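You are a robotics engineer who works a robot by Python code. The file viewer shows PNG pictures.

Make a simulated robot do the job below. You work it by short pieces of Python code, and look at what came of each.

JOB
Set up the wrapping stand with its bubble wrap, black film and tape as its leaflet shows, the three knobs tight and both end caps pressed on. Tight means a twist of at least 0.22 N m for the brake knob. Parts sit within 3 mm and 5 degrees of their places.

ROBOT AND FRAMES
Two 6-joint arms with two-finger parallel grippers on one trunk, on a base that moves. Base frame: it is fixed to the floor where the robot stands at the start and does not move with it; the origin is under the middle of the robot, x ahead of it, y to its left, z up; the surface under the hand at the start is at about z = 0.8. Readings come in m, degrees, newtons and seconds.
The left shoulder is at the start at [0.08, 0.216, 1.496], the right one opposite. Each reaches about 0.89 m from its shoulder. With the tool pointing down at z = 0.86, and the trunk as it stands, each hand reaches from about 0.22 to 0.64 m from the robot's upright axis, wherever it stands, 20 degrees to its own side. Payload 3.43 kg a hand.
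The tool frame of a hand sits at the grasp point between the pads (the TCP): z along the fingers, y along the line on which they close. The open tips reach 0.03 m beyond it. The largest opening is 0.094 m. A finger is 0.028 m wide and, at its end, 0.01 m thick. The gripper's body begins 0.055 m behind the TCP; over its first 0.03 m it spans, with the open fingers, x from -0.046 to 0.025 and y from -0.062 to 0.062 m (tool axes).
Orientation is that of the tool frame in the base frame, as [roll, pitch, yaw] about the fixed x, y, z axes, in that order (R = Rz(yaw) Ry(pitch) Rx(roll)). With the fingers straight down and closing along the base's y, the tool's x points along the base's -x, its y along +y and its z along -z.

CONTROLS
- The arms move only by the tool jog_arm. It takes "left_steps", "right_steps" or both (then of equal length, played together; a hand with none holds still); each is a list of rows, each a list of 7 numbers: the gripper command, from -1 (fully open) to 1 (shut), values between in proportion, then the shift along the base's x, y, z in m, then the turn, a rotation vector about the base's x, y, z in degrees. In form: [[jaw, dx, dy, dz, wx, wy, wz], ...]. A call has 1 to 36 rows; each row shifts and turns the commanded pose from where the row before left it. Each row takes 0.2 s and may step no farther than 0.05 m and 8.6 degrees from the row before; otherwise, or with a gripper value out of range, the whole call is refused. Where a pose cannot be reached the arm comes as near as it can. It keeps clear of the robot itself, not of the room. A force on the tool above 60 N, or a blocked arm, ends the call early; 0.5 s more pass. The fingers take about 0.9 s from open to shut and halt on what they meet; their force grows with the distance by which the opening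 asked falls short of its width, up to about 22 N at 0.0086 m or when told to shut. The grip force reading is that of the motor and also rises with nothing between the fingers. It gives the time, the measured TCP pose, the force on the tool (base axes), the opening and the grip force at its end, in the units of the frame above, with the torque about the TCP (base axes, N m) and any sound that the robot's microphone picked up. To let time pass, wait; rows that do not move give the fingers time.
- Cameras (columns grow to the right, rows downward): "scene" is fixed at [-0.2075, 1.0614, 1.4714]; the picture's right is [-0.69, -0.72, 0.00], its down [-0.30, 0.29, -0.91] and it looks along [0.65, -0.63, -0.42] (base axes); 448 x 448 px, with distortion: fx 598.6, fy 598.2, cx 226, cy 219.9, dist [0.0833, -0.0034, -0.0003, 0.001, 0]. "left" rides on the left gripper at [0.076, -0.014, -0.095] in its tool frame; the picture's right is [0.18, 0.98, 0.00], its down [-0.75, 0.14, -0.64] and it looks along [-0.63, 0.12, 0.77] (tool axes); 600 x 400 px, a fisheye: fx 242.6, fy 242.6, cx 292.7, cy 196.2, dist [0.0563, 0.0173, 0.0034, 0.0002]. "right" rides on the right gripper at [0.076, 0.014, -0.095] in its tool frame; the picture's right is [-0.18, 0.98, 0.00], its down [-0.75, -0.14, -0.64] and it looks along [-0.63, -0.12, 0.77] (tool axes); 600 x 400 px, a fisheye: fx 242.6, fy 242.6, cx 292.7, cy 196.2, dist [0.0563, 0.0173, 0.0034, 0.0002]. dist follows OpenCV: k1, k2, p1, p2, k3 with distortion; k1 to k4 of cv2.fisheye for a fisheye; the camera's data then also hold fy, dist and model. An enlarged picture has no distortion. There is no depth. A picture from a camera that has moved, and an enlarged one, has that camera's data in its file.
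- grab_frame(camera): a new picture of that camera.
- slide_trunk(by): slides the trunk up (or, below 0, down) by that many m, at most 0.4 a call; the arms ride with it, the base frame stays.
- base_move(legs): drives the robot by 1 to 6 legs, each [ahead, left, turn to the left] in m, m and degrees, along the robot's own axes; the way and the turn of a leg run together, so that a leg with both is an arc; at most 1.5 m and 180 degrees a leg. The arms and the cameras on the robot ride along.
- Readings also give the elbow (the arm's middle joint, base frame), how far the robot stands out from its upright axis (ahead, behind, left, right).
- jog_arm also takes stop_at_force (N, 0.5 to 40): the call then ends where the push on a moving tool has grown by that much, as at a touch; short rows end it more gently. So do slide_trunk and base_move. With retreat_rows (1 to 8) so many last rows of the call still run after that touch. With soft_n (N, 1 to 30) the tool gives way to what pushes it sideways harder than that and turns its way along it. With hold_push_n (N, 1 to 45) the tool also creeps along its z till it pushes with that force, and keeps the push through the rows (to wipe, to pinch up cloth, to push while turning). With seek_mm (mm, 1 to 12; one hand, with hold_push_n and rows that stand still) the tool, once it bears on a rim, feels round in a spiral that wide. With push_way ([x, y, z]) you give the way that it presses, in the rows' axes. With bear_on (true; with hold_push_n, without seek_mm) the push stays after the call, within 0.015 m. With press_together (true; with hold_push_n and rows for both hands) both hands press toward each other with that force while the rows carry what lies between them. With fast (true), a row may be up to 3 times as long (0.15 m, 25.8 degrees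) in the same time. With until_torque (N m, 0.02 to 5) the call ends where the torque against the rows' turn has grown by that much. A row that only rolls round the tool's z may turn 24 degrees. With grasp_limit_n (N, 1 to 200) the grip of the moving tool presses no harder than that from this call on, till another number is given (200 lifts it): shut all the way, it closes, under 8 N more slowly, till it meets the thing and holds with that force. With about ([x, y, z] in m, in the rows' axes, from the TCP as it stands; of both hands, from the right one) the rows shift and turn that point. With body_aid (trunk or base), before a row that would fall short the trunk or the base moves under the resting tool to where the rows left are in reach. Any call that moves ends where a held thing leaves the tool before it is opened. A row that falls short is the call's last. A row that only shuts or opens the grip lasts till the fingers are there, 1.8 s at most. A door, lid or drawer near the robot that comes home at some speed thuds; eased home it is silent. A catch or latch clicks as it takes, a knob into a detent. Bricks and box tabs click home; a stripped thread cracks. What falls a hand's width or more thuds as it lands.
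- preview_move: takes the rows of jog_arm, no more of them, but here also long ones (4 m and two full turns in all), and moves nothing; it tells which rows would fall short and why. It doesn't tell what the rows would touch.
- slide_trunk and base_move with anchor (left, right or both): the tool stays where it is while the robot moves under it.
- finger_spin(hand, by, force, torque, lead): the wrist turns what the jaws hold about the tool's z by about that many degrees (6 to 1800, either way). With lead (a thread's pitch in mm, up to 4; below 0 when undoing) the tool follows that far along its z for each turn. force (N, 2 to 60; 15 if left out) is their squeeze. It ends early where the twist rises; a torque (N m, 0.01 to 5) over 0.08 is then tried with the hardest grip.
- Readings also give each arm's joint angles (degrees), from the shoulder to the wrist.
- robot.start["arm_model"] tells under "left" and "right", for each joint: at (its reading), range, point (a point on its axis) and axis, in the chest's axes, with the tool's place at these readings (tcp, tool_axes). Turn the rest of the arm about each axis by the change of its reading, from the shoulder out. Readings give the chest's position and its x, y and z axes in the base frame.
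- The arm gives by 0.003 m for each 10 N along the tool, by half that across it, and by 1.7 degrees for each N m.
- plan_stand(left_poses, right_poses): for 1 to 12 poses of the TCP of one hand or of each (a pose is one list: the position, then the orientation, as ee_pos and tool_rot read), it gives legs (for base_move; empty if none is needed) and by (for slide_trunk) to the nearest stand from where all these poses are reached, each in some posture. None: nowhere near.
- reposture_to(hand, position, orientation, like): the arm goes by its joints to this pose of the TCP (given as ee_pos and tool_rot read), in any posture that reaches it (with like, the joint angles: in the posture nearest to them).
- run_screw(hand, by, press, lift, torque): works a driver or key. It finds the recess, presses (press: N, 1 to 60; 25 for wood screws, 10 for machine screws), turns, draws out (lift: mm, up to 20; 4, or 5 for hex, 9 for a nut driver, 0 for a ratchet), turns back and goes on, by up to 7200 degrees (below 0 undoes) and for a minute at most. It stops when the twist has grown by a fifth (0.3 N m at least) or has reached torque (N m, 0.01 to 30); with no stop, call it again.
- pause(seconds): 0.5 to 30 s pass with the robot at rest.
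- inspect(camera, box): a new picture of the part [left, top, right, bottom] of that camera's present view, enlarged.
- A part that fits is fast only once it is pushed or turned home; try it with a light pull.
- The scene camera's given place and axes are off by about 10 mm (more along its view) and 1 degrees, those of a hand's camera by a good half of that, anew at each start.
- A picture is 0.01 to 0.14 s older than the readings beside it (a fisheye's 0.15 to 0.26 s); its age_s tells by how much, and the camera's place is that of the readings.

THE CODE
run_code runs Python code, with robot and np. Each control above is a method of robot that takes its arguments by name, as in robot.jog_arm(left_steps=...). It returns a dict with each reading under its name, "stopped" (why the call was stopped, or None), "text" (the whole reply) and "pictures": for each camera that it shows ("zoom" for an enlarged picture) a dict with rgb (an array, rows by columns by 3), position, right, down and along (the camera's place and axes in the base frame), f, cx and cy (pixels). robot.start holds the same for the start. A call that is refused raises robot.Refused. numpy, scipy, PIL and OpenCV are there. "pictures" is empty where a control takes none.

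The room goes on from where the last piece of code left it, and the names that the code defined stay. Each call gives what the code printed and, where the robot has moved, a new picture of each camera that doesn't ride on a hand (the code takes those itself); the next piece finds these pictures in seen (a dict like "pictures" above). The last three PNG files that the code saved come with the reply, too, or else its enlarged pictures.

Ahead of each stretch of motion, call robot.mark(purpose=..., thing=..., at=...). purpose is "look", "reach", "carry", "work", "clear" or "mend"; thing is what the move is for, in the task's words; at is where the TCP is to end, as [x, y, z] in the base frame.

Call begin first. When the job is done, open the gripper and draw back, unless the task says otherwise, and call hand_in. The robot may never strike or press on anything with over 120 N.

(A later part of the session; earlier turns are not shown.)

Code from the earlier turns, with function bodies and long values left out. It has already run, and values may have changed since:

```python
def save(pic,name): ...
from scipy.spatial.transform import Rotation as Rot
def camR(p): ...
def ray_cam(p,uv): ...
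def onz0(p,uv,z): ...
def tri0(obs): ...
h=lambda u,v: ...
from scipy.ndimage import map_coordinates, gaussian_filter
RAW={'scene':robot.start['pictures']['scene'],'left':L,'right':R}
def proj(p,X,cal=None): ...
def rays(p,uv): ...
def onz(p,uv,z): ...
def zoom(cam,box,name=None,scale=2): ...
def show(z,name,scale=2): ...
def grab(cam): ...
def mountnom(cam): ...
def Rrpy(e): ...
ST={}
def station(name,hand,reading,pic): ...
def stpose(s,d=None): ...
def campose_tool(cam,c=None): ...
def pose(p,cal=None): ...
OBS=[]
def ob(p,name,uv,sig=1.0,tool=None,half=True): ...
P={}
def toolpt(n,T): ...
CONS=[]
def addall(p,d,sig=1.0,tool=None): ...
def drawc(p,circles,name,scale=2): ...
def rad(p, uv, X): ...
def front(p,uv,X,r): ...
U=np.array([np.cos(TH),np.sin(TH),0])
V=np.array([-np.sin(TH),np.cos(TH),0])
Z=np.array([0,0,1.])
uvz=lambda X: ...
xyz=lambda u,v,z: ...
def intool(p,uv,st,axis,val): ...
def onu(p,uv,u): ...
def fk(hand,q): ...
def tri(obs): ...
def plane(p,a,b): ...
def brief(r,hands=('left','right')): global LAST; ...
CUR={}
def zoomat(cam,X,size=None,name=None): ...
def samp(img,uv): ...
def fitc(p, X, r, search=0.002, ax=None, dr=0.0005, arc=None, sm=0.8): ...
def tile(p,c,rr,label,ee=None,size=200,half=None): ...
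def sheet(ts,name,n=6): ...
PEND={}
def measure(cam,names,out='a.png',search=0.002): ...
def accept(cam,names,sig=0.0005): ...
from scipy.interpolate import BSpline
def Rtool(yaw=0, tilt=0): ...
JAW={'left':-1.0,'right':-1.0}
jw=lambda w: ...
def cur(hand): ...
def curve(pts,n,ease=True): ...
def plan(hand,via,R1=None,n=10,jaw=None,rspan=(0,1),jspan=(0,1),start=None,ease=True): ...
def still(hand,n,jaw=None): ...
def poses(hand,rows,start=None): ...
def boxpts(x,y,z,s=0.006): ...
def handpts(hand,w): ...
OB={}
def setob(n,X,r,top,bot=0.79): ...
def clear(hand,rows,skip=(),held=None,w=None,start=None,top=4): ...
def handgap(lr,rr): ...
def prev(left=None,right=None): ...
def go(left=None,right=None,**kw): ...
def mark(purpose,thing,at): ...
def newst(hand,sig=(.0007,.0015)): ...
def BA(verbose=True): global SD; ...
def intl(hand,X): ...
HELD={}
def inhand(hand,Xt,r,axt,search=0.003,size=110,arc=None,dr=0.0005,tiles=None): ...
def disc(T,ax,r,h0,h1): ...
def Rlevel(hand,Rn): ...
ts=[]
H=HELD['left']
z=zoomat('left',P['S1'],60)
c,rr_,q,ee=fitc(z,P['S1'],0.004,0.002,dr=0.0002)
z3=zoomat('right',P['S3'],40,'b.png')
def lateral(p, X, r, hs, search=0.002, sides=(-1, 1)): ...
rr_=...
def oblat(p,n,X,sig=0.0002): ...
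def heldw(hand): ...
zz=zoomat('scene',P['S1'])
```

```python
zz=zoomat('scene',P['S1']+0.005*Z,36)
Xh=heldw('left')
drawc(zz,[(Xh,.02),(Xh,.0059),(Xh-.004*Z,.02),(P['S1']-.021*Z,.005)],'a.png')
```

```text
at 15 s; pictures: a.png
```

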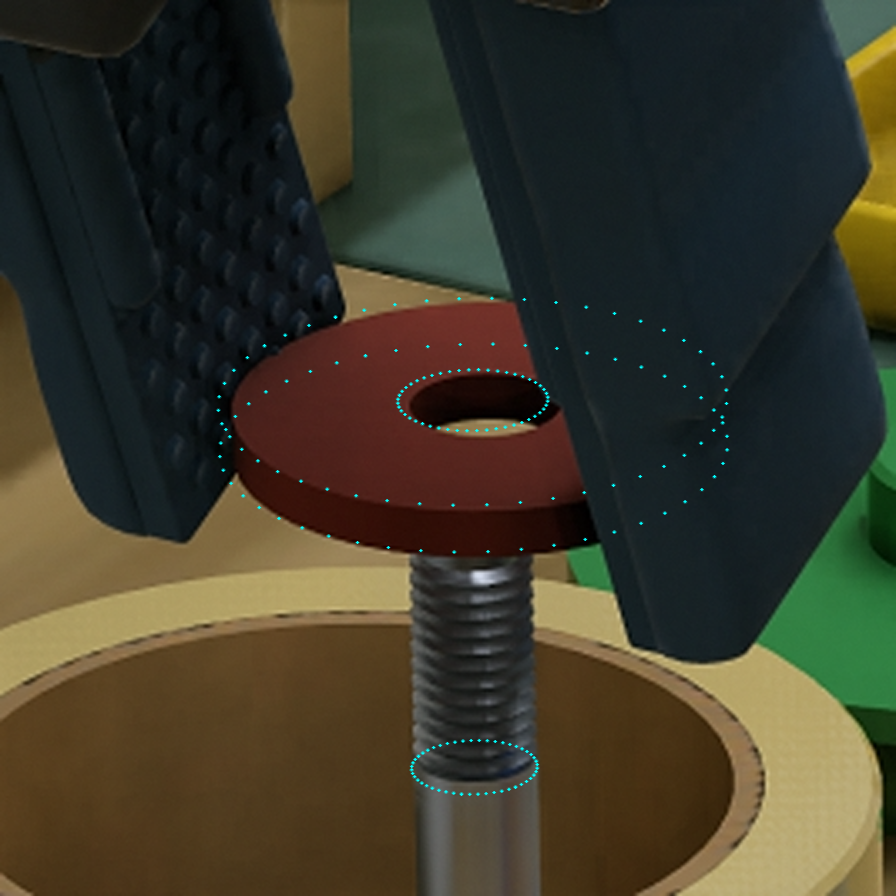

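```python
def rowsof(hand,steps,jaw=None): return [[JAW[hand] if jaw is None else jaw]+list(map(float,s))+[0,0,0] for s in steps]
def thread(hand,lat,down,first=0.002):
    n=int(np.ceil((down-first)/0.0035))
    return rowsof(hand,[lat*0.65-Z*first*0.3,lat*0.35-Z*first*0.7]+[-Z*(down-first)/n]*n)
mark('work','red washers',cur('left')[1]-0.016*Z)
r=go(thread('left',xyz(.0008,.0008,0),0.016),thread('right',xyz(-.0024,.0041,0),0.016),stop_at_force=5)
newst('left');newst('right')
ts=[]
for hd in('left','right'):
    H=HELD[hd]; inhand(hd,H['T'],0.02,H['ax'],0.001,tiles=ts,dr=0.0003)
sheet(ts,'a.png',2)
```

```text
t 16.8 stopped: None
  left uvz [0.6903 0.1722 1.0025] rot [-179.9, -22.2, -71.1] F [0.3, 0.5, 0.7] T [0.0, -0.01, -0.03] w 0.0393 gf 21.9 q [-15.9, 19.5, 0.0, 81.8, 21.5, -94.4, 108.7]
  right uvz [ 0.6887 -0.1181  0.9294] rot [-179.8, 0.3, -70.8] F [-0.5, -0.3, 0.6] T [0.01, -0.02, 0.0] w 0.039 gf 21.9 q [8.5, 16.8, 0.0, 75.4, 0.5, -92.1, -98.5]
  chest [0.0939, 0.2042, 1.495] [0.0914, 0.2075, 19.3] | ["left joints allow a turn about the tool's z of: [280.0, -60.0]", "right joints allow a turn about the tool's z of: [270.0, -70.0]"]
 inhand left [ 2.   -0.05 24.76] r 19.94 q 0.54
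 inhand right [ 0.46  0.11 26.76] r 19.9 q 0.35
at 17 s; pictures: scene, a.png
```

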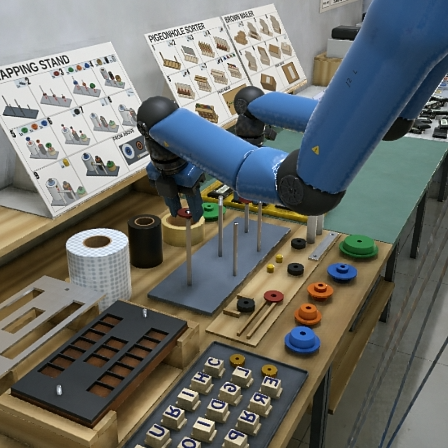

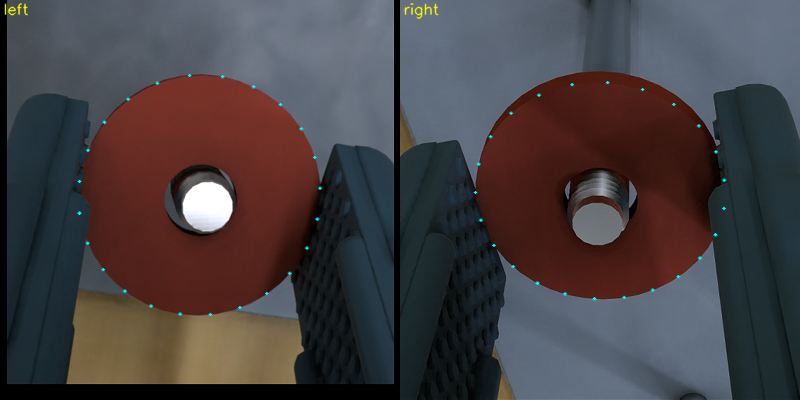

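```python
def curve(pts,n,ease=True):
    pts=np.array(pts,float); k=min(2,len(pts)-1); m=len(pts)
    kn=np.r_[[0]*k,np.linspace(0,1,m-k+1),[1]*k]; c=BSpline(kn,pts,k)(np.linspace(0,1,400))
    s=np.r_[0,np.cumsum(np.linalg.norm(np.diff(c,axis=0),axis=1))]
    t=np.linspace(0,1,n+1)
    if ease: t=0.06*t+0.94*(0.55*t*t*(3-2*t)+0.45*(6*t**2-8*t**3+3*t**4))
    return np.stack([np.interp(t*s[-1],s,c[:,i]) for i in range(3)],1),t,s[-1]
for k in list(OB):
    n=k.rstrip('F'); c,r_,t_,b_=OB[k]; OB[k]=(P[n][:2].copy(),r_,P[n][2] if k==n else t_,b_)
pl=cur('left')[1]; pr_=cur('right')[1]
dl=heldw('left')[2]-0.869; dr_=heldw('right')[2]-(P['S3'][2]-0.077); print(dl,dr_)
lr=plan('left',[pl-dl*Z],None,9); rr=plan('right',[pr_-dr_*Z],None,9)
clear('left',lr,w=.04);clear('right',rr,w=.04)
if prev(lr,rr):
    mark('carry','red washers',pl-dl*Z)
    r=go(lr,rr)
    if r['stopped'] is None and max(np.linalg.norm(r['left_ft_force']),np.linalg.norm(r['right_ft_force']))<6:
        mark('clear','red washers',pl-dl*Z)
        r=go(still('left',2,jw(0.056)),still('right',2,jw(0.056)))
zoom('scene',[160,220,280,310],'a.png')
```

```text
0.11123046067117559 0.07030917875943676
 clear left [('S1', 3.2, 8), ('bub', 38.6, 8), ('plate', 46.0, 8), ('table', 58.0, 8)] max step 0.019 0.0
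 clear right [('S3', 4.7, 8), ('plate', 16.4, 8), ('table', 28.4, 8), ('P2', 30.6, 5)] max step 0.012 0.0
 preview: every row is in reach
t 19.0 stopped: None
  left uvz [0.6902 0.1712 0.8908] rot [-179.8, -22.2, -71.2] F [-0.5, -0.9, 0.1] T [-0.03, 0.01, -0.01] w 0.0393 gf 21.9 q [-16.0, 21.6, 0.0, 58.5, 22.2, -74.7, 100.9]
  right uvz [ 0.6896 -0.1181  0.8604] rot [-179.8, 0.4, -70.8] F [-1.7, 2.1, 1.3] T [0.06, -0.01, 0.0] w 0.039 gf 21.7 q [8.6, 19.7, 0.0, 58.4, 0.5, -77.9, -98.7]
  chest [0.0937, 0.2044, 1.495] [0.0913, 0.2074, 19.3] | ["left joints allow a turn about the tool's z of: [270.0, -70.0]", "right joints allow a turn about the tool's z of: [270.0, -70.0]"]
t 19.9 stopped: None
  left uvz [0.69   0.1723 0.8906] rot [-179.8, -22.2, -71.2] F [0.9, 0.6, 0.3] T [0.01, 0.01, 0.02] w 0.056 gf 0.2 q [-15.9, 21.6, 0.0, 58.4, 22.2, -74.6, 100.8]
  right uvz [ 0.6898 -0.1189  0.8581] rot [-179.8, 0.4, -70.8] F [0.1, 0.8, -0.4] T [0.0, -0.02, 0.0] w 0.0561 gf 0.0 q [8.7, 19.6, 0.0, 58.3, 0.6, -77.8, -98.9]
  chest [0.0936, 0.2044, 1.495] [0.0914, 0.2074, 19.3] | ["left joints allow a turn about the tool's z of: [270.0, -70.0]", "right joints allow a turn about the tool's z of: [270.0, -70.0]"]
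at 20 s; pictures: scene, a.png
```

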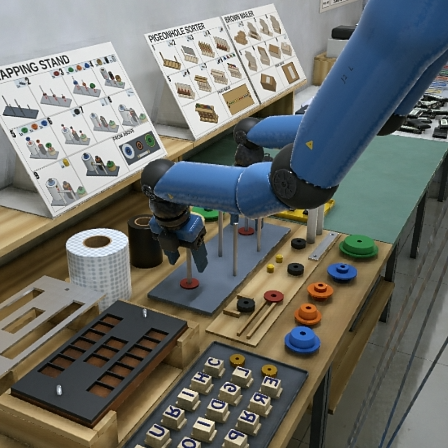

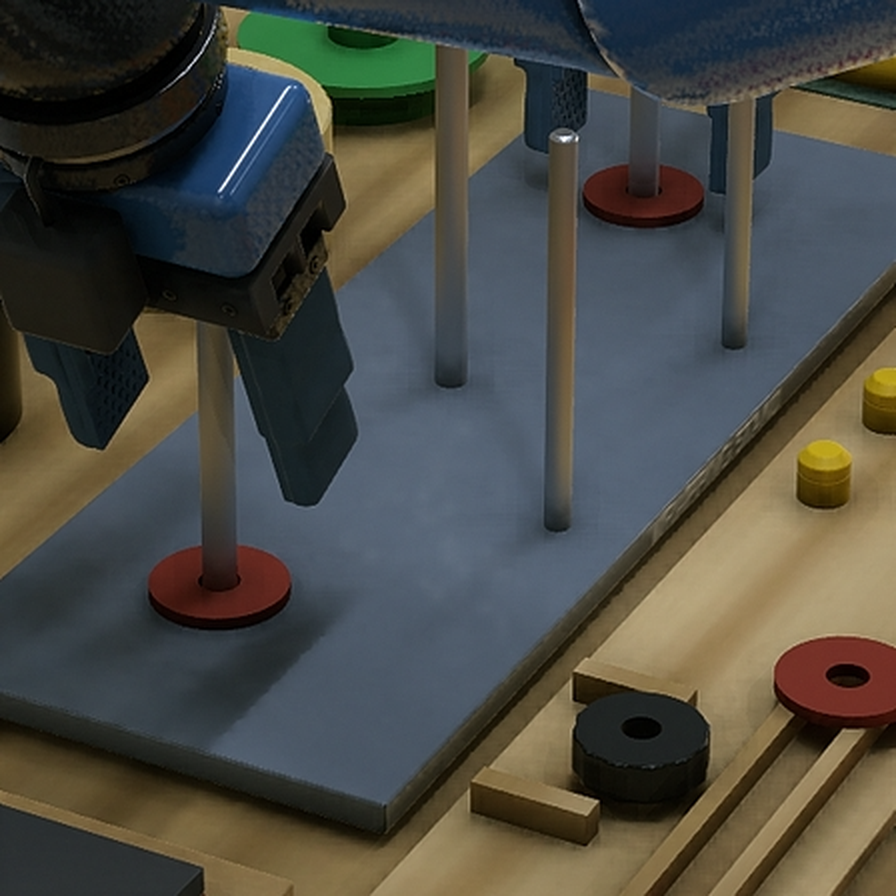

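```python
pl=cur('left')[1]; pr_=cur('right')[1]
gBL=P['bl']+Z*(0.019); hl=gBL+0.028*Z
gW2=P['w2']+Z*0.025; hr_=gW2+0.02*Z
lr=plan('left',[pl+0.11*Z+0.012*V,xyz(0.675,0.215,1.05),xyz(0.47,0.245,1.0),hl+0.04*Z,hl],Rtool(0),19,jw(0.068),rspan=(0.28,0.95),jspan=(0.5,1))+still('left',2,jw(0.068))
rr=plan('right',[pr_+0.12*Z,xyz(0.66,-0.10,1.02),xyz(0.52,0.05,1.0),hr_+0.06*Z,hr_],Rtool(90),19,jw(0.056))+still('right',2,jw(0.056))
a=clear('left',lr,top=5);b=clear('right',rr,top=5);print(handgap(lr,rr));ok=prev(lr,rr)
```

```text
clear left [('S1', 4.2, 0), ('bl', 19.8, 18), ('ol', 26.1, 18), ('tray', 26.3, 18), ('blF', 32.9, 18)] max step 0.04 8.7
 clear right [('S3', 6.7, 0), ('blocks', 15.4, 18), ('w2', 17.0, 18), ('plate', 18.3, 0), ('rails', 24.0, 18)] max step 0.042 0.0
0.01
 preview: every row is in reach
at 20 s; pictures: scene
```

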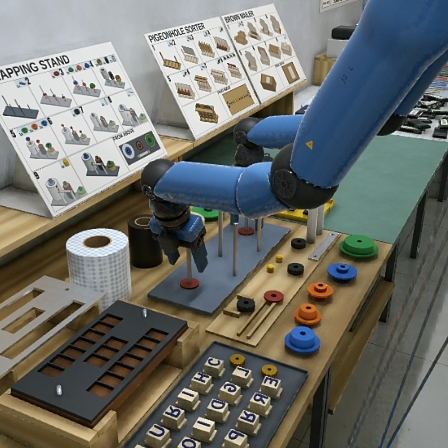

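```python
wl=xyz(0.43,0.31,0.96)
lr=plan('left',[pl+0.11*Z+0.012*V,xyz(0.675,0.225,1.05),xyz(0.50,0.31,1.02),wl],Rtool(0),19,jw(0.068),rspan=(0.22,1.0),jspan=(0.5,1))+still('left',2,jw(0.068))
a=clear('left',lr,top=5);g_=handgap(lr,rr);print(g_)
if prev(lr,rr) and g_>0.04 and a>0.003:
    mark('reach','red washer',gW2)
    r=go(lr,rr)
    newst('left');newst('right')
    measure('right',['w2','k1','ou','ol','k2','c1'],'a.png',0.003)
    measure('left',['bl','ol','k1','y2'],'b.png',0.003)
    print(uvz(hr_),uvz(cur('right')[1]))
```

```text
clear left [('S1', 4.2, 0), ('bub', 39.6, 0), ('plate', 47.4, 0), ('table', 59.4, 0), ('P1', 67.4, 0)] max step 0.036 7.4
0.089
 preview: every row is in reach
t 24.3 stopped: None
  left uvz [0.4284 0.311  0.959 ] rot [179.9, 0.3, -161.1] F [0.2, -0.9, 0.1] T [-0.04, -0.01, 0.0] w 0.0682 gf 0.1 q [-19.7, -23.7, 0.0, 123.4, -0.2, -99.4, 19.5]
  right uvz [0.5128 0.1271 0.8636] rot [-179.8, 0.1, -70.9] F [-0.3, -0.6, -0.5] T [-0.01, -0.01, 0.01] w 0.0561 gf 0.1 q [-32.6, -3.2, 0.0, 88.5, -0.1, -85.1, -57.4]
  chest [0.0934, 0.2043, 1.495] [0.0914, 0.2075, 19.3] | ["left joints allow a turn about the tool's z of: [190.0, -150.0]", "right joints allow a turn about the tool's z of: [230.0, -110.0]"]
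right w2 d_uv [ 0.64 -0.08] r 5.93 q 0.07 f 1513.1
right k1 d_uv [ 0.71 -0.46] r 5.32 q 0.07 f 1539.3
right ou d_uv [-0.79  0.12] r 5.53 q 0.03 f 908.0
right ol d_uv [-0.69 -0.14] r 5.53 q 0.04 f 1254.8
right c1 d_uv [-0.   -0.15] r 4.6 q 0.14 f 821.6
left bl d_uv [-1.01  0.77] r 5.47 q 0.03 f 1151.3
left ol d_uv [-0.9   1.01] r 5.42 q 0.04 f 889.9
left k1 d_uv [0.43 0.89] r 5.23 q 0.1 f 1268.9
left y2 d_uv [-1.27  0.43] r 3.27 q 0.1 f 1405.3
[0.5138 0.1249 0.8623] [0.5129 0.1266 0.8632]
at 24 s; pictures: scene, a.png, b.png
```

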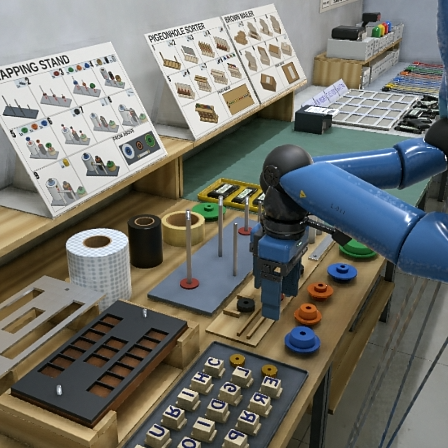

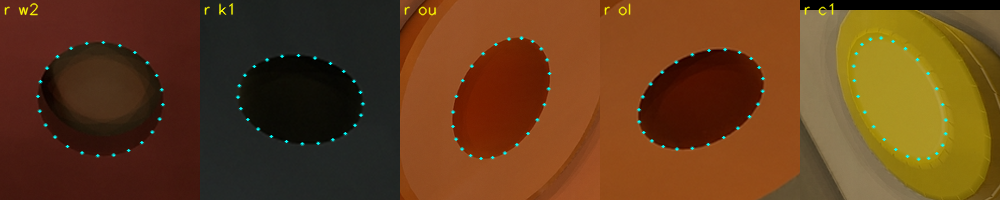

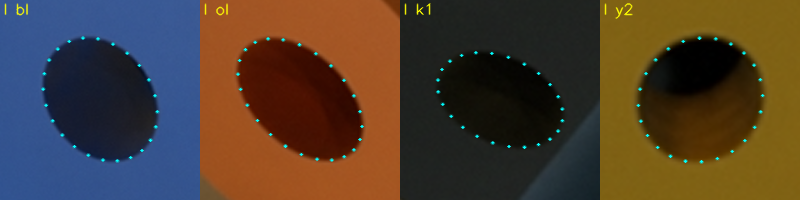

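```python
accept('right',['w2','k1','ou','ol'],0.0006); accept('right',['c1'],0.001); accept('left',['bl','ol','k1','y2'],0.0006)
BA()
def resid(st):
    for o in OBS:
        if o['st']==st and not o['tool']:
            Rm,oo=pose(o); d=Rm@o['d']; X=oo+d*(P[o['n']][2]-oo[2])/d[2]; print('   ',o['n'],(uvz(X-P[o['n']])[:2]*1e3).round(2),end='')
    print()
resid(CUR['right']);resid(CUR['left'])
print(intl('right',P['w2'])*1e3)
gW2=P['w2']+Z*0.025
rr=plan('right',[gW2],Rtool(90),4)
clear('right',rr)
r=go(None,rr)
if r['stopped'] is None and abs(r['right_ft_force'][2])<5:
    r=go(None,still('right',2,1.0))
    newst('right'); ts=[]
    ax=cur('right')[0].T@Z
    T=inhand('right',intl('right',P['w2']),0.0059,ax,0.004,tiles=ts); inhand('right',T,0.02,ax,0.001,tiles=ts,dr=0.0003)
    HELD['right']=dict(T=T,ax=ax); sheet(ts,'a.png')
```

```text
rms 0.61
  scene [  5.94   2.64 -16.62] [-0.88  0.07 -0.37] sd [1.8  1.48 1.74] [0.06 0.09 0.07]
  left [-3.54 -1.68  6.24] [0.58 0.24 0.12] sd [0.38 0.2  0.63] [0.09 0.08 0.08]
  right [-4.23  4.55  0.56] [ 0.03 -0.47  0.14] sd [0.37 0.25 0.63] [0.1  0.09 0.08]
  bad [('w2', 'right', 'R7', 3.6), ('w2', 'right', 'R19', 3.6)]
  st L18 [ 0.63 -0.47 -0.04] [-0.03  0.05 -0.09]
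  st R19 [-0.19  0.27 -0.71] [ 0.06 -0.    0.08]
    w2 [ 0.34 -0.01]    k1 [ 0.09 -0.15]    ou [-0.1  0.1]    ol [-0.22 -0.17]    c1 [-0.03  0.18]
    bl [-0.08 -0.09]    ol [-0.09  0.23]    k1 [ 0.67 -0.05]    y2 [-0.05 -0.04]
[ 1.986  -1.0425 45.5304]
 clear right [('blocks', 0.5, 2), ('board', 7.0, 3), ('w2', 7.9, 2), ('table', 12.0, 3)] max step 0.008 0.1
t 25.5 stopped: None
  right uvz [0.5162 0.1241 0.8434] rot [179.6, -0.2, -71.4] F [0.1, 0.3, 0.2] T [0.01, 0.0, 0.0] w 0.0561 gf 0.1 q [-32.0, -2.0, 0.0, 83.4, 0.0, -81.7, -57.5]
  chest [0.0934, 0.2042, 1.495] [0.0914, 0.2075, 19.3] | ["right joints allow a turn about the tool's z of: [230.0, -110.0]"]
t 26.7 stopped: None
  right uvz [0.5154 0.1236 0.8425] rot [179.7, -0.2, -71.4] F [0.5, 0.5, 1.2] T [0.01, -0.03, 0.0] w 0.039 gf 22.1 q [-32.0, -2.1, 0.0, 83.6, -0.1, -81.8, -57.5]
  chest [0.0935, 0.2043, 1.495] [0.0914, 0.2075, 19.3] | ["right joints allow a turn about the tool's z of: [230.0, -110.0]"]
 inhand right [-0.49  0.23 25.17] r 5.9 q 0.07
 inhand right [-0.44  0.24 25.17] r 19.73 q 0.38
at 27 s; pictures: scene, a.png
```

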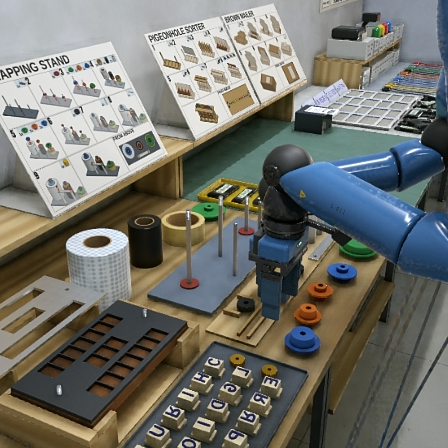

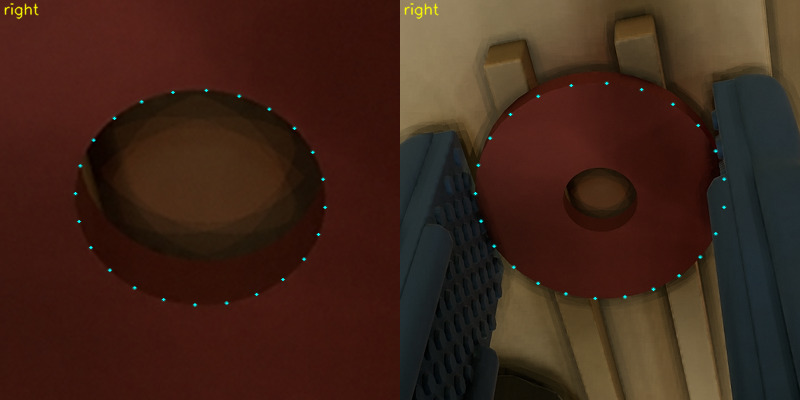

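```python
BOARD=['w2','k1','k2','k3','c1','c2','r1','r2','b1','b2']
stn=lambda s:int(s[1:]) if s else 0
for o in OBS:
    if o['n'] in BOARD and stn(o['st'])<12: o['n']+='_0'
for n in BOARD: P[n+'_0']=P[n].copy()
# weak placeholder sightings keep every board part in the fit
for n in BOARD:
    Rm,oo=pose(dict(cam='scene')); d=Rm.T@(P[n]-oo); OBS.append(dict(cam='scene',st=None,d=d/np.linalg.norm(d),n=n,s=1.0,tool=None))
CONS.clear()
for n in('S1','S2','S3','P1','P2'):
    CONS.append(lambda G,n=n:(G(n)-G(n+'b'))[:2]/0.0003); CONS.append(lambda G,n=n:(G(n+'b')-G('plB'))[2]/0.0003)
for a,b in(('plA','plB'),('plC','plB'),('plD','plB'),('w1','w2_0'),('k1_0','k2_0'),('k3_0','k2_0'),('r1_0','r2_0'),('b1_0','b2_0'),('c1_0','c2_0'),('bdA','bdB'),('y1','y2'),('P1','P2'),('w3n','w3'),('gu','bu'),('bu','ou'),('ou','ol'),('ol','bl'),('gl','bl')):
    CONS.append(lambda G,a=a,b=b:(G(a)-G(b))[2]/0.0002)
for n in BOARD:
    CONS.append(lambda G,n=n:(G(n)-G(n+'_0'))[2]/0.00005)
    if n!='k1': CONS.append(lambda G,n=n:(G(n)-G(n+'_0')-G('k1')+G('k1_0'))[:2]/0.0005)
CONS.append(lambda G:[(G('S1')-G('S2'))[2]-0.025,(G('S2')-G('S3'))[2]-0.052]/np.array([.0003,.0005]))
BA()
for n in BOARD: print(n,(uvz(P[n]-P[n+'_0'])*1e3).round(2),end=';')
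print()
for n in('S1','S2','S3','P1','P2','gu','blk','w2','bl'): print(n,uvz(P[n]),(SD[n]*1e3).round(1))
OB.pop('w2')
RR=Rlevel('right',Rtool(90)); pr_=cur('right')[1]; pl=cur('left')[1]
tr=P['S2']+Z*0.011-RR@HELD['right']['T']-0.005*V
gBL=P['bl']+Z*(0.019); hl=gBL+0.026*Z
rr=plan('right',[pr_+0.13*Z-0.01*V,xyz(0.57,0.06,1.025),tr+0.015*Z-0.03*U,tr],RR,14)+still('right',2)
lr=still('left',5)+plan('left',[hl+0.05*Z,hl],Rtool(0),9)+still('left',2)
clear('right',rr,held=disc(HELD['right']['T'],HELD['right']['ax'],.02,-.004,0),skip=('board','table','rails'),w=.04); clear('left',lr); print(handgap(lr,rr)); prev(lr,rr)
```

```text
rms 0.42
  scene [  5.05   3.78 -16.47] [-0.82  0.11 -0.39] sd [1.75 1.33 1.74] [0.06 0.08 0.07]
  left [-3.34 -1.65  6.32] [0.51 0.2  0.1 ] sd [0.37 0.2  0.63] [0.09 0.08 0.08]
  right [-4.05  4.67  0.58] [-0.02 -0.53  0.17] sd [0.37 0.25 0.63] [0.1  0.09 0.08]
  bad []
  st L18 [ 0.44 -0.26  0.37] [-0.   -0.02 -0.03]
  st R20 [0. 0. 0.] [0. 0. 0.]
w2 [1.54 0.05 0.  ];k1 [ 1.54 -0.14 -0.  ];k2 [ 1.54 -0.14 -0.  ];k3 [ 1.34 -0.24  0.  ];c1 [ 1.23 -0.23 -0.  ];c2 [ 1.54 -0.14 -0.  ];r1 [ 1.47 -0.21  0.  ];r2 [ 1.54 -0.14 -0.  ];b1 [ 1.54 -0.14 -0.  ];b2 [ 1.54 -0.14 -0.  ];
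S1 [0.6902 0.1611 0.9853] [0.4 0.4 0.7]
S2 [0.6903 0.0215 0.9604] [0.5 0.5 0.7]
S3 [ 0.6907 -0.1164  0.9085] [0.5 0.6 0.7]
P1 [0.6235 0.0832 0.9369] [0.4 0.5 0.8]
P2 [ 0.6242 -0.0414  0.9369] [1.2 1.2 0.8]
gu [ 0.8285 -0.1764  0.829 ] [0.8 0.8 0.7]
blk [0.84   0.0992 0.8993] [0.7 0.6 0.9]
w2 [0.5151 0.125  0.8171] [0.3 0.3 0.7]
bl [0.414  0.2324 0.829 ] [0.3 0.3 0.7]
 clear right [('blocks', 2.8, 0), ('S2', 6.9, 13), ('k1', 25.6, 0), ('olF', 28.5, 0)] max step 0.037 0.0
 clear left [('bl', 17.7, 13), ('ol', 24.7, 13), ('tray', 25.2, 13), ('blF', 30.5, 13)] max step 0.021 0.0
0.092
 preview: every row is in reach
at 27 s; pictures: scene
```

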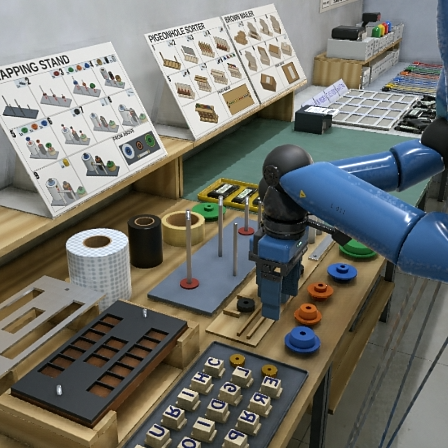

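```python
mark('carry','red washer',tr)
r=go(lr,rr)
newst('left');newst('right')
ts=[]; H=HELD['right']; inhand('right',H['T'],0.02,H['ax'],0.001,tiles=ts,dr=0.0003)
z3=zoomat('right',P['S2'],40); drawc(z3,[(P['S2'],.004),(P['S2']-.002*Z,.005)],'a.png')
zz=zoomat('scene',P['S2']+0.005*Z,36); Xh=heldw('right')
drawc(zz,[(Xh,.02),(Xh,.0059),(Xh-.004*Z,.02),(P['S2']-.021*Z,.005)],'b.png')
print(uvz(P['S2']-Xh)*1e3)
measure('left',['bl','ol','k1','y2'],'c.png',0.003)
```

```text
t 30.2 stopped: None
  left uvz [0.4124 0.2323 0.8741] rot [-179.9, -0.1, -161.0] F [-1.0, -1.4, 0.6] T [0.02, -0.02, -0.01] w 0.0682 gf 0.0 q [-39.1, -18.7, 0.0, 104.3, 0.1, -85.7, 39.0]
  right uvz [0.6918 0.0166 0.997 ] rot [179.8, -0.3, -70.9] F [0.2, -0.4, -0.1] T [0.0, 0.02, 0.02] w 0.039 gf 21.6 q [-8.4, 17.7, 0.0, 86.1, -0.3, -104.1, -81.7]
  chest [0.0934, 0.2042, 1.495] [0.0913, 0.2075, 19.3] | ["left joints allow a turn about the tool's z of: [210.0, -130.0]", "right joints allow a turn about the tool's z of: [250.0, -90.0]"]
 inhand right [-0.36  0.2  25.17] r 19.72 q 0.29
[ -1.5905   4.6738 -10.7905]
left bl d_uv [-0.26 -0.59] r 5.52 q 0.11 f 1541.2
left ol d_uv [-0.31 -0.28] r 5.48 q 0.06 f 1223.9
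left k1 d_uv [-2.42 -2.94] r 5.54 q 0.82 f 1372.6
left y2 d_uv [-0.1  -0.58] r 3.3 q 0.08 f 1290.0
at 30 s; pictures: scene, a.png, b.png, c.png
```

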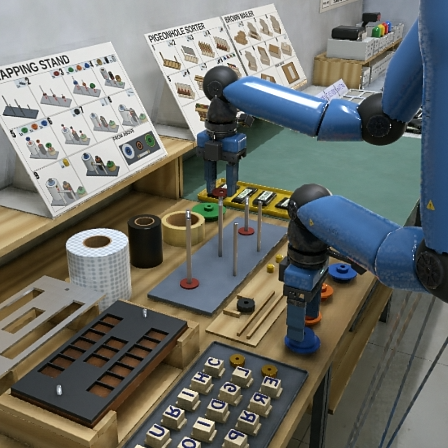

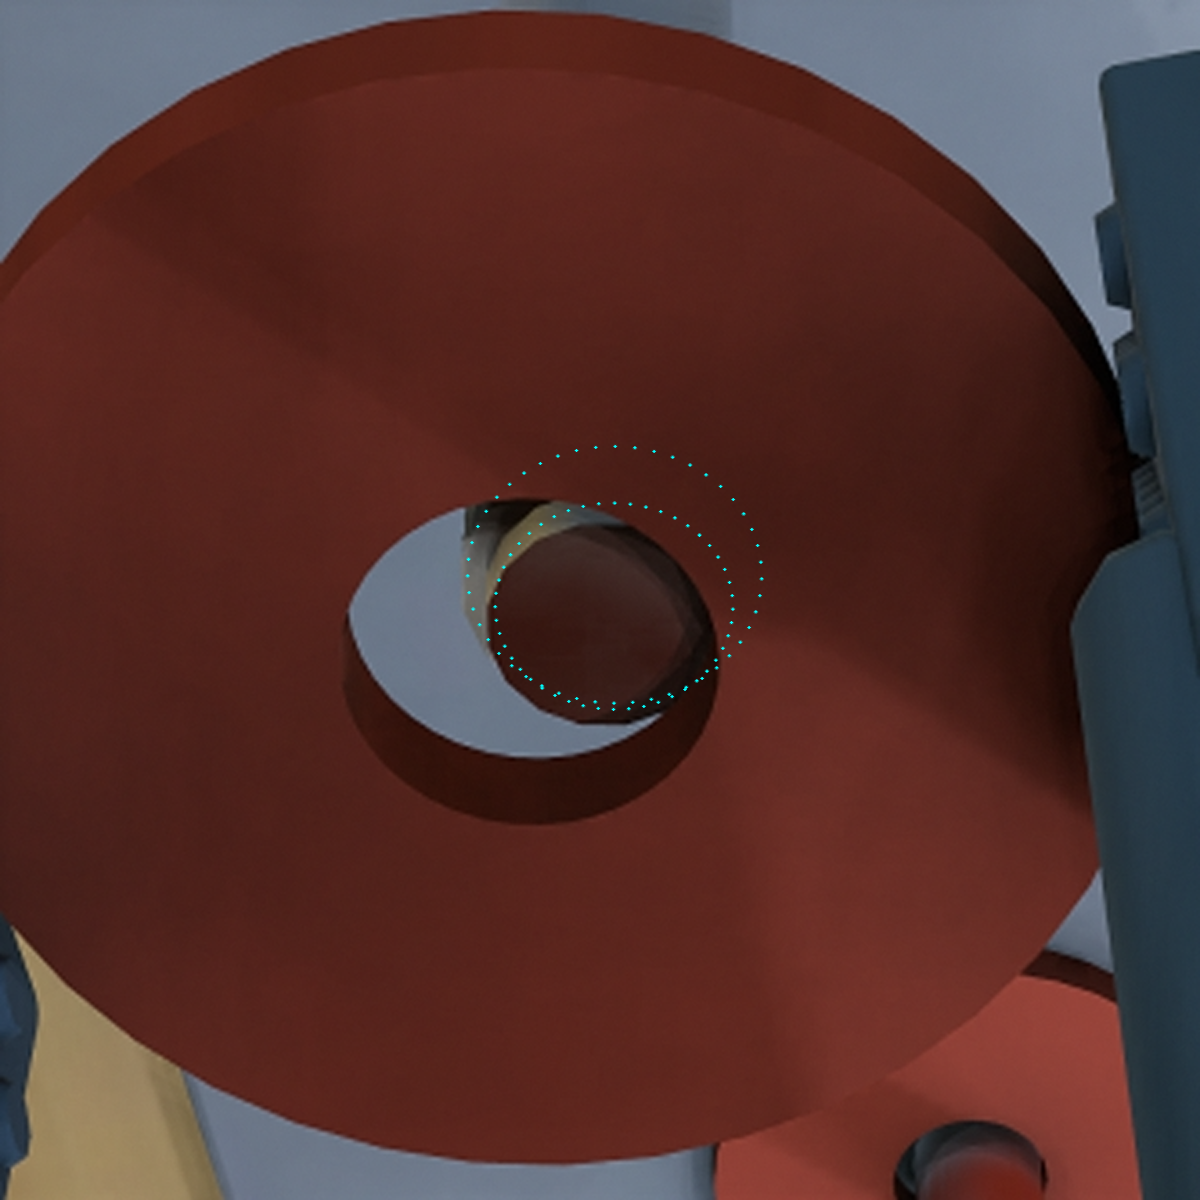

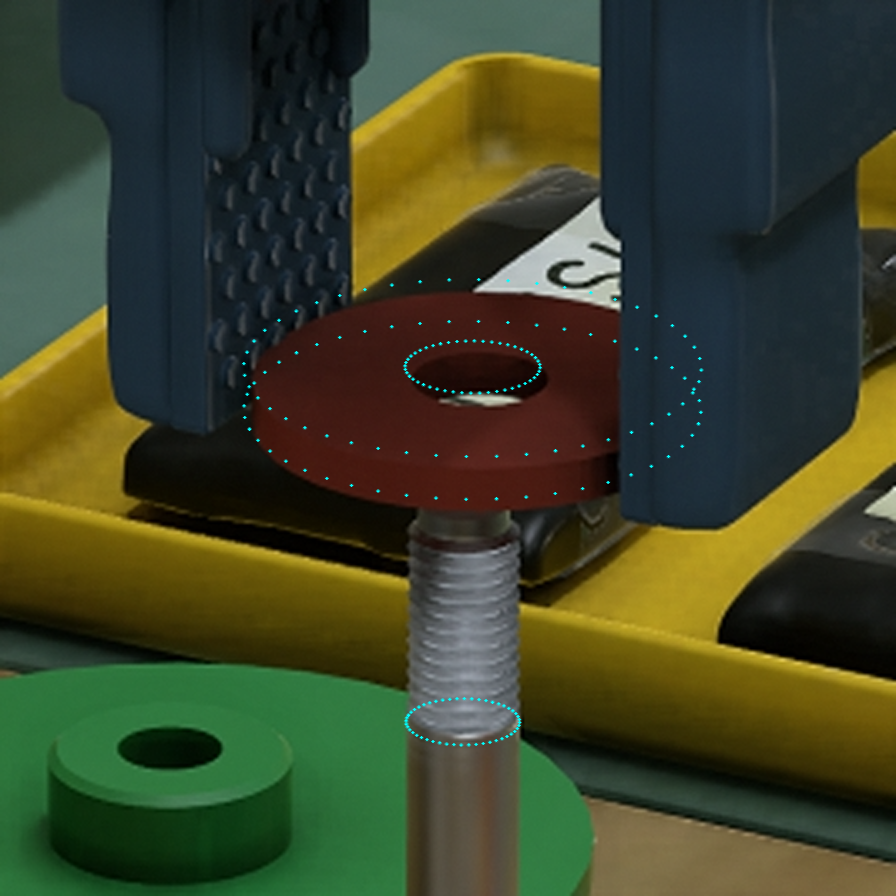

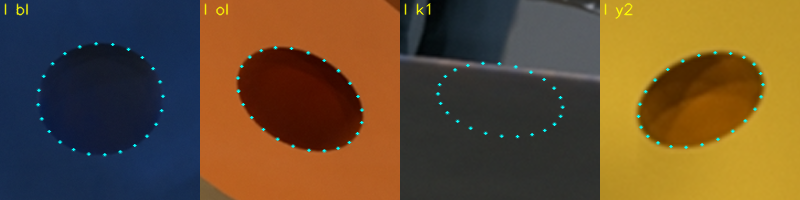

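```python
accept('left',['bl','ol','y2'],0.0006); BA(False)
gBL=P['bl']+Z*0.0165
rr=thread('right',xyz(-.0013,.0050,0),0.016); lr=plan('left',[gBL],Rtool(0),len(rr))
clear('left',lr)
mark('work','red washer',cur('right')[1]-0.016*Z)
r=go(lr,rr,stop_at_force=5)
if r['stopped'] is None and np.linalg.norm(r['right_ft_force'])<4:
    d_=heldw('right')[2]-(P['S2'][2]-0.076); print(d_); pr_=cur('right')[1]
    rr=plan('right',[pr_-d_*Z],None,7); lr=still('left',7,1.0)
    clear('right',rr,w=.04)
    mark('carry','red washer',pr_-d_*Z)
    r=go(lr,rr)
    if r['stopped'] is None and np.linalg.norm(r['right_ft_force'])<6:
        mark('clear','red washer',pr_-d_*Z)
        r=go(None,still('right',2,jw(0.056)))
newst('left'); ts=[]
ax=cur('left')[0].T@Z
T=inhand('left',intl('left',P['bl']),0.0054,ax,0.003,tiles=ts); inhand('left',T-0.016*ax,0.0317,ax,0.002,tiles=ts,size=150)
HELD['left']=dict(T=T,ax=ax); sheet(ts,'a.png')
zoomat('scene',P['S2b']+0.02*Z,75,'b.png')
```

```text
clear left [('blF', 2.8, 5), ('bl', 10.0, 2), ('olF', 11.8, 5), ('table', 15.4, 5)] max step 0.007 0.0
t 32.0 stopped: None
  left uvz [0.415  0.2315 0.8467] rot [179.9, 0.0, -160.9] F [0.0, 0.1, -0.2] T [-0.02, 0.02, -0.01] w 0.0682 gf 0.0 q [-39.2, -17.7, 0.0, 98.5, 0.1, -80.9, 39.1]
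  right uvz [0.6886 0.0203 0.9811] rot [179.9, -0.4, -70.9] F [2.8, -0.2, 1.1] T [-0.01, -0.08, 0.0] w 0.039 gf 22.0 q [-9.2, 17.1, 0.0, 84.4, -0.4, -101.6, -80.8]
  chest [0.0942, 0.2041, 1.495] [0.0914, 0.2074, 19.3] | ["left joints allow a turn about the tool's z of: [210.0, -130.0]", "right joints allow a turn about the tool's z of: [250.0, -90.0]"]
0.07162037804075372
 clear right [('S2', 4.0, 6), ('P1', 32.0, 6), ('P2', 44.2, 6), ('plate', 67.3, 6)] max step 0.015 0.0
t 33.6 stopped: None
  left uvz [0.4146 0.232  0.8464] rot [180.0, -0.1, -161.0] F [-0.3, -0.6, 0.7] T [0.0, -0.03, 0.01] w 0.0479 gf 21.9 q [-39.2, -17.7, 0.0, 98.5, 0.1, -80.9, 39.1]
  right uvz [0.6893 0.0199 0.9103] rot [179.9, -0.4, -70.9] F [3.1, -0.5, 0.4] T [-0.01, -0.07, -0.01] w 0.039 gf 21.9 q [-9.2, 17.5, 0.0, 70.9, -0.4, -88.6, -80.8]
  chest [0.0941, 0.2041, 1.495] [0.0914, 0.2075, 19.3] | ["left joints allow a turn about the tool's z of: [210.0, -130.0]", "right joints allow a turn about the tool's z of: [250.0, -90.0]"]
t 34.6 stopped: None
  right uvz [0.6882 0.0225 0.9103] rot [179.9, -0.4, -70.9] F [-0.6, 0.1, 0.7] T [0.02, 0.02, 0.0] w 0.0561 gf 0.1 q [-9.2, 17.4, 0.0, 71.0, -0.4, -88.6, -80.8]
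  chest [0.0935, 0.2042, 1.495] [0.0913, 0.2075, 19.3] | ["right joints allow a turn about the tool's z of: [250.0, -90.0]"]
 inhand left [-1.32  0.14 17.91] r 5.58 q 0.1
 inhand left [-1.3   0.04 33.91] r 31.99 q 0.49
at 35 s; pictures: scene, a.png, b.png
```

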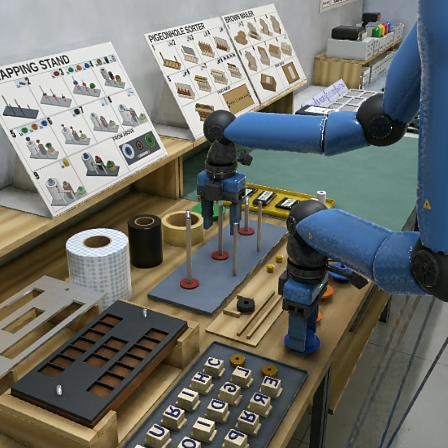

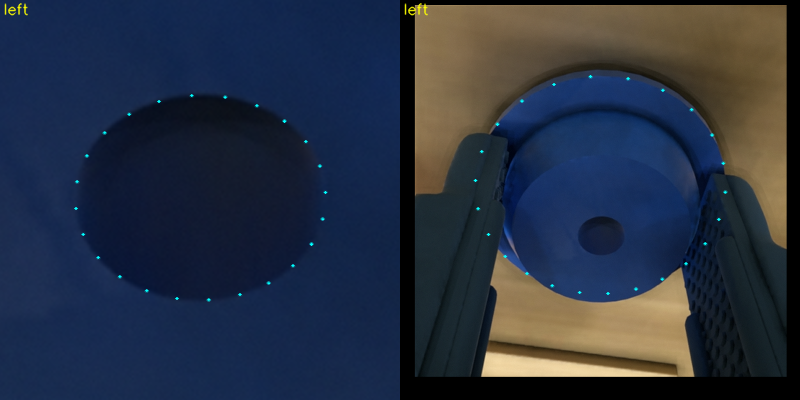

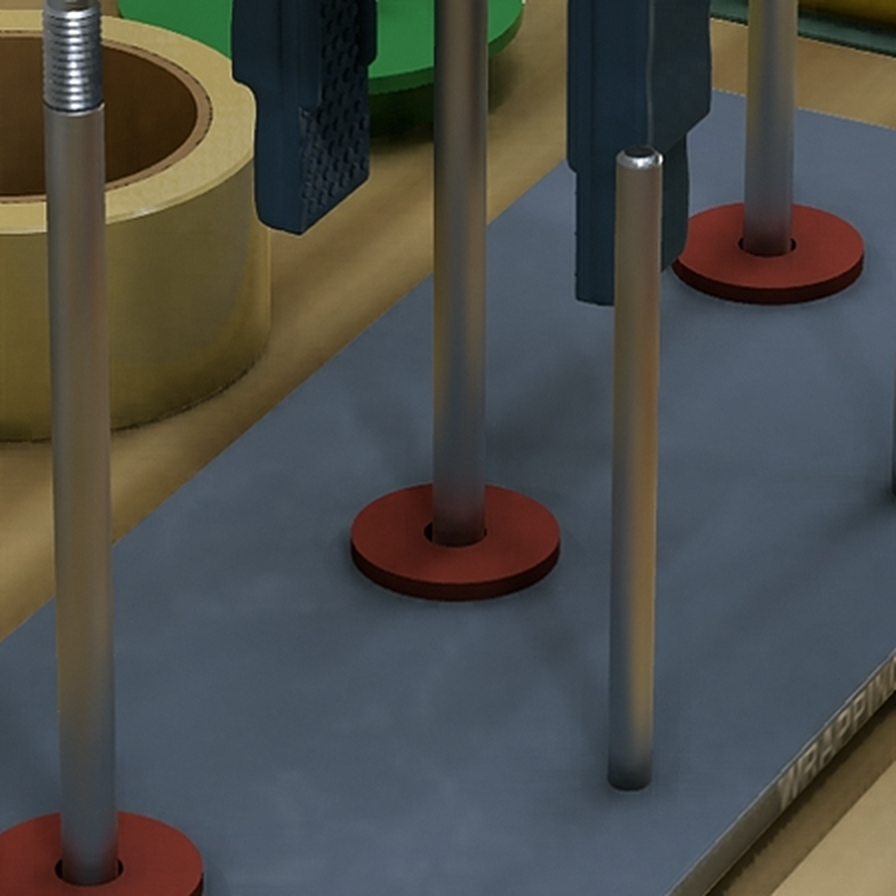

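```python
LOG={'left':[],'right':[]}
newst('right')
CMD={k:[cur(k)[0].copy(),cur(k)[1].copy()] for k in('left','right')}
def go(left=None,right=None,**kw):
    a={k+'_steps':v for k,v in(('left',left),('right',right)) if v}
    r=robot.jog_arm(**a,**kw)
    for k,v in(('left',left),('right',right)):
        if v:
            JAW[k]=v[-1][0]; CUR[k]=None; path=[]
            for row in v:
                CMD[k][1]=CMD[k][1]+np.array(row[1:4]); CMD[k][0]=Rot.from_rotvec(np.radians(row[4:7])).as_matrix()@CMD[k][0]; path.append((CMD[k][0],CMD[k][1]))
            LOG[k].append(dict(path=path,r={x:r[x] for x in r if x not in('pictures','text')},kw=kw,st=None))
            if r['stopped'] or 'seek_mm' in kw or 'hold_push_n' in kw or 'soft_n' in kw: CMD[k]=[Rrpy(r[k+'_tool_rot']),np.array(r[k+'_ee_pos'])]
            e=np.array(r[k+'_ee_pos'])-CMD[k][1]; print('  read-cmd',k,(uvz(e)*1e3).round(1))
    brief(r,[k for k,v in(('left',left),('right',right)) if v]); return r
_newst=newst
def newst(hand,sig=(.0007,.002)):
    n=_newst(hand,sig)
    if LOG[hand]: LOG[hand][-1]['st']=n
    return n
for n in('bl','blF'): OB.pop(n)
def conepts(hand,rf,rc): H=HELD[hand]; return np.r_[disc(H['T'],H['ax'],rc,-.016,0),disc(H['T'],H['ax'],rf,-.020,-.016),disc(H['T'],H['ax'],.0125,-.029,-.02)]
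RL=Rlevel('left',Rtool(0)); pl=cur('left')[1]; pr_=cur('right')[1]
tl=P['S1']+Z*(0.029+0.005)-RL@HELD['left']['T']
gGL=P['gl']+Z*0.0165; hr_=gGL+0.026*Z
lr=plan('left',[pl+0.10*Z+0.01*U,xyz(0.56,0.21,1.045),tl+0.022*Z-0.015*U,tl+0.008*Z,tl],RL,17)+still('left',2)
rr=plan('right',[pr_+0.11*Z,xyz(0.66,-0.01,1.035),xyz(0.46,-0.13,1.0),hr_+0.05*Z,hr_],Rtool(90),17,-1.0,jspan=(0.3,1))+still('right',2,-1.0)
a=clear('left',lr,held=conepts('left',.032,.024),skip=('table',),w=.048); b=clear('right',rr); g_=handgap(lr,rr); print(g_)
if prev(lr,rr) and min(a,b)>0.003 and g_>0.03:
    mark('carry','blue lower cone',tl)
    r=go(lr,rr)
    newst('left');newst('right')
    ts=[]; H=HELD['left']; T=inhand('left',H['T'],0.0055,H['ax'],0.002,tiles=ts); inhand('left',T-0.016*H['ax'],0.0317,H['ax'],0.002,tiles=ts,size=150)
    zz=zoomat('scene',P['S1']+0.012*Z,50); Xh=heldw('left')
    drawc(zz,[(Xh,.0055),(Xh-.016*Z,.032),(Xh-.029*Z,.0125),(P['S1']-.021*Z,.005)],'b.png')
    print(uvz(P['S1']-Xh)*1e3)
    show(RAW['left'],'a.png')
    measure('right',['gl','bu','k2','b1','k3'],'c.png',0.003)
```

```text
clear left [('S1', 4.8, 16), ('olF', 23.0, 0), ('tray', 28.3, 0), ('ol', 28.5, 0)] max step 0.036 0.0
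 clear right [('S2', 6.8, 0), ('gl', 15.6, 16), ('glF', 27.9, 16), ('r1', 29.2, 11)] max step 0.046 0.0
0.166
 preview: right hand would fall short: row 12, 13, 14, 15, 16 (row 12: the arm would meet the robot's body; short by 0.004 m and 0.0 degrees; no clear posture reaches the last pose from here; it does with the base 0.0 m ahead and 0.1 to the left; it does with the tool turned by [-14.0, -5.0, 0.0] degrees about the base axes; with body_aid the robot looks for a place from which the rows are in reach)
at 35 s; pictures: scene
```

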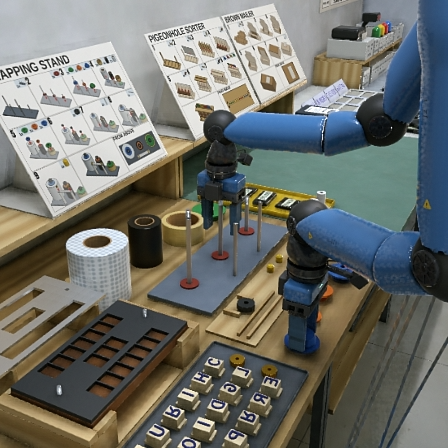

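```python
def probe(hand,p,Rn,via=()):
    R0,p0=cur(hand); rows=[]
    pts=list(via)+[p]; w=np.degrees(Rot.from_matrix(Rn@R0.T).as_rotvec())
    for i,q in enumerate(pts):
        rows.append([JAW[hand]]+list(map(float,q-p0))+list(map(float,w if i==0 else 0*w))); p0=q
    return robot.preview_move(**{hand+'_steps':rows})['text'][:150]
for dz in(0,0.012,0.026,0.06,0.1):
    print(dz,probe('right',gGL+dz*Z,Rtool(90),[xyz(.55,-.16,.98),xyz(.52,-.16,gGL[2]+dz)]))
for tilt in(5,8,12,16):
  for nm,Rn in(('lean right',Rtool(90,-tilt)),('lean far',Rtool(0,tilt))):
    print(tilt,nm,[probe('right',gGL+dz*Z,Rn,[xyz(.55,-.16,.98),xyz(.52,-.16,gGL[2]+dz)])[:12] for dz in(0,0.026,0.08)])
```

```text
0 right hand would fall short: row 3 (row 3: the arm would meet the robot's body; short by 0.009 m and 0.0 degrees; no clear posture reaches the last po
0.012 right hand would fall short: row 3 (row 3: the arm would meet the robot's body; short by 0.012 m and 0.0 degrees; no clear posture reaches the last po
0.026 right hand would fall short: row 3 (row 3: the arm would meet the robot's body; short by 0.014 m and 0.0 degrees; no clear posture reaches the last po
0.06 right hand would fall short: row 3 (row 3: the arm would meet the robot's body; short by 0.018 m and 0.0 degrees; no clear posture reaches the last po
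0.1 right hand would fall short: row 3 (row 3: the arm would meet the robot's body; short by 0.019 m and 0.0 degrees; no clear posture reaches the last po
5 lean right ['right hand w', 'right hand w', 'right hand w']
5 lean far ['every row is', 'every row is', 'every row is']
8 lean right ['right hand w', 'right hand w', 'right hand w']
8 lean far ['every row is', 'every row is', 'every row is']
12 lean right ['right hand w', 'right hand w', 'right hand w']
12 lean far ['right hand w', 'right hand w', 'right hand w']
16 lean right ['every row is', 'right hand w', 'right hand w']
16 lean far ['right hand w', 'right hand w', 'right hand w']
at 35 s; pictures: scene
```

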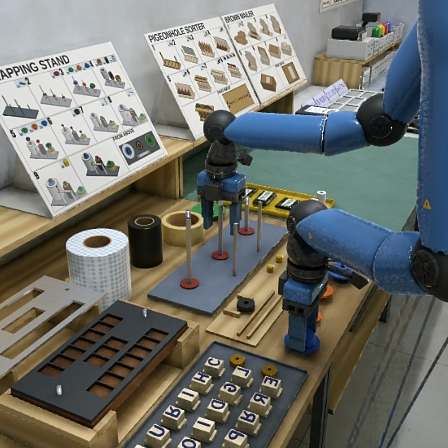

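```python
RG=Rtool(0,6)
gGL=P['gl']-0.013*Z-RG[:,2]*0.03; hr_=gGL+0.026*Z
rr=plan('right',[pr_+0.11*Z,xyz(0.66,-0.01,1.035),xyz(0.47,-0.13,1.0),hr_+0.05*Z,hr_],RG,17,-1.0,jspan=(0.3,1),rspan=(0.22,1))+still('right',2,-1.0)
b=clear('right',rr); g_=handgap(lr,rr); print(g_)
if prev(lr,rr) and min(a,b)>0.003 and g_>0.03:
    mark('carry','blue lower cone',tl)
    r=go(lr,rr)
    newst('left');newst('right')
    ts=[]; H=HELD['left']; T=inhand('left',H['T'],0.0055,H['ax'],0.002,tiles=ts); inhand('left',T-0.016*H['ax'],0.0317,H['ax'],0.002,tiles=ts,size=150)
    zz=zoomat('scene',P['S1']+0.012*Z,50); Xh=heldw('left')
    drawc(zz,[(Xh,.0055),(Xh-.016*Z,.032),(Xh-.029*Z,.0125),(P['S1']-.021*Z,.005)],'b.png')
    print(uvz(P['S1']-Xh)*1e3)
    show(RAW['left'],'a.png')
    measure('right',['gl','bu','k2','b1','k3'],'c.png',0.003)
```

```text
clear right [('S2', 6.8, 0), ('gl', 15.7, 16), ('glF', 27.1, 16), ('P1', 33.6, 0)] max step 0.046 8.2
0.161
 preview: every row is in reach
  read-cmd left [-1.2 -2.1 -2. ]
  read-cmd right [ 0.1 -0.5 -0.6]
t 38.5 stopped: None
  left uvz [0.6877 0.1587 1.0352] rot [180.0, -0.1, -161.0] F [0.1, 0.5, -0.7] T [-0.01, 0.02, 0.03] w 0.0479 gf 21.3 q [-25.9, 25.6, 0.0, 81.1, 0.0, -106.8, 25.8]
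  right uvz [ 0.4267 -0.1668  0.8711] rot [179.7, -5.9, -161.0] F [0.3, 0.3, 0.2] T [0.01, 0.01, 0.01] w 0.0938 gf 0.1 q [28.5, -17.1, 0.0, 102.5, -2.5, -90.6, -28.2]
  chest [0.0937, 0.2041, 1.495] [0.0913, 0.2075, 19.3] | ["left joints allow a turn about the tool's z of: [190.0, -140.0]", "right joints allow a turn about the tool's z of: [200.0, -140.0]"]
 inhand left [-1.31  0.09 17.91] r 5.56 q 0.07
 inhand left [-1.34 -0.07 33.91] r 32.02 q 0.65
[  0.2512   1.452  -32.6097]
right gl d_uv [-1.48 -0.74] r 5.53 q 0.06 f 1531.8
right bu d_uv [-0.86 -1.37] r 5.52 q 0.02 f 833.7
right k2 d_uv [-1.18 -1.28] r 5.29 q 0.06 f 901.5
right b1 d_uv [ 1.81 -2.39] r 4.35 q 1.03 f 1323.0
right k3 d_uv [-0.01  2.08] r 4.8 q 0.67 f 1359.1
at 39 s; pictures: scene, b.png, a.png, c.png
```

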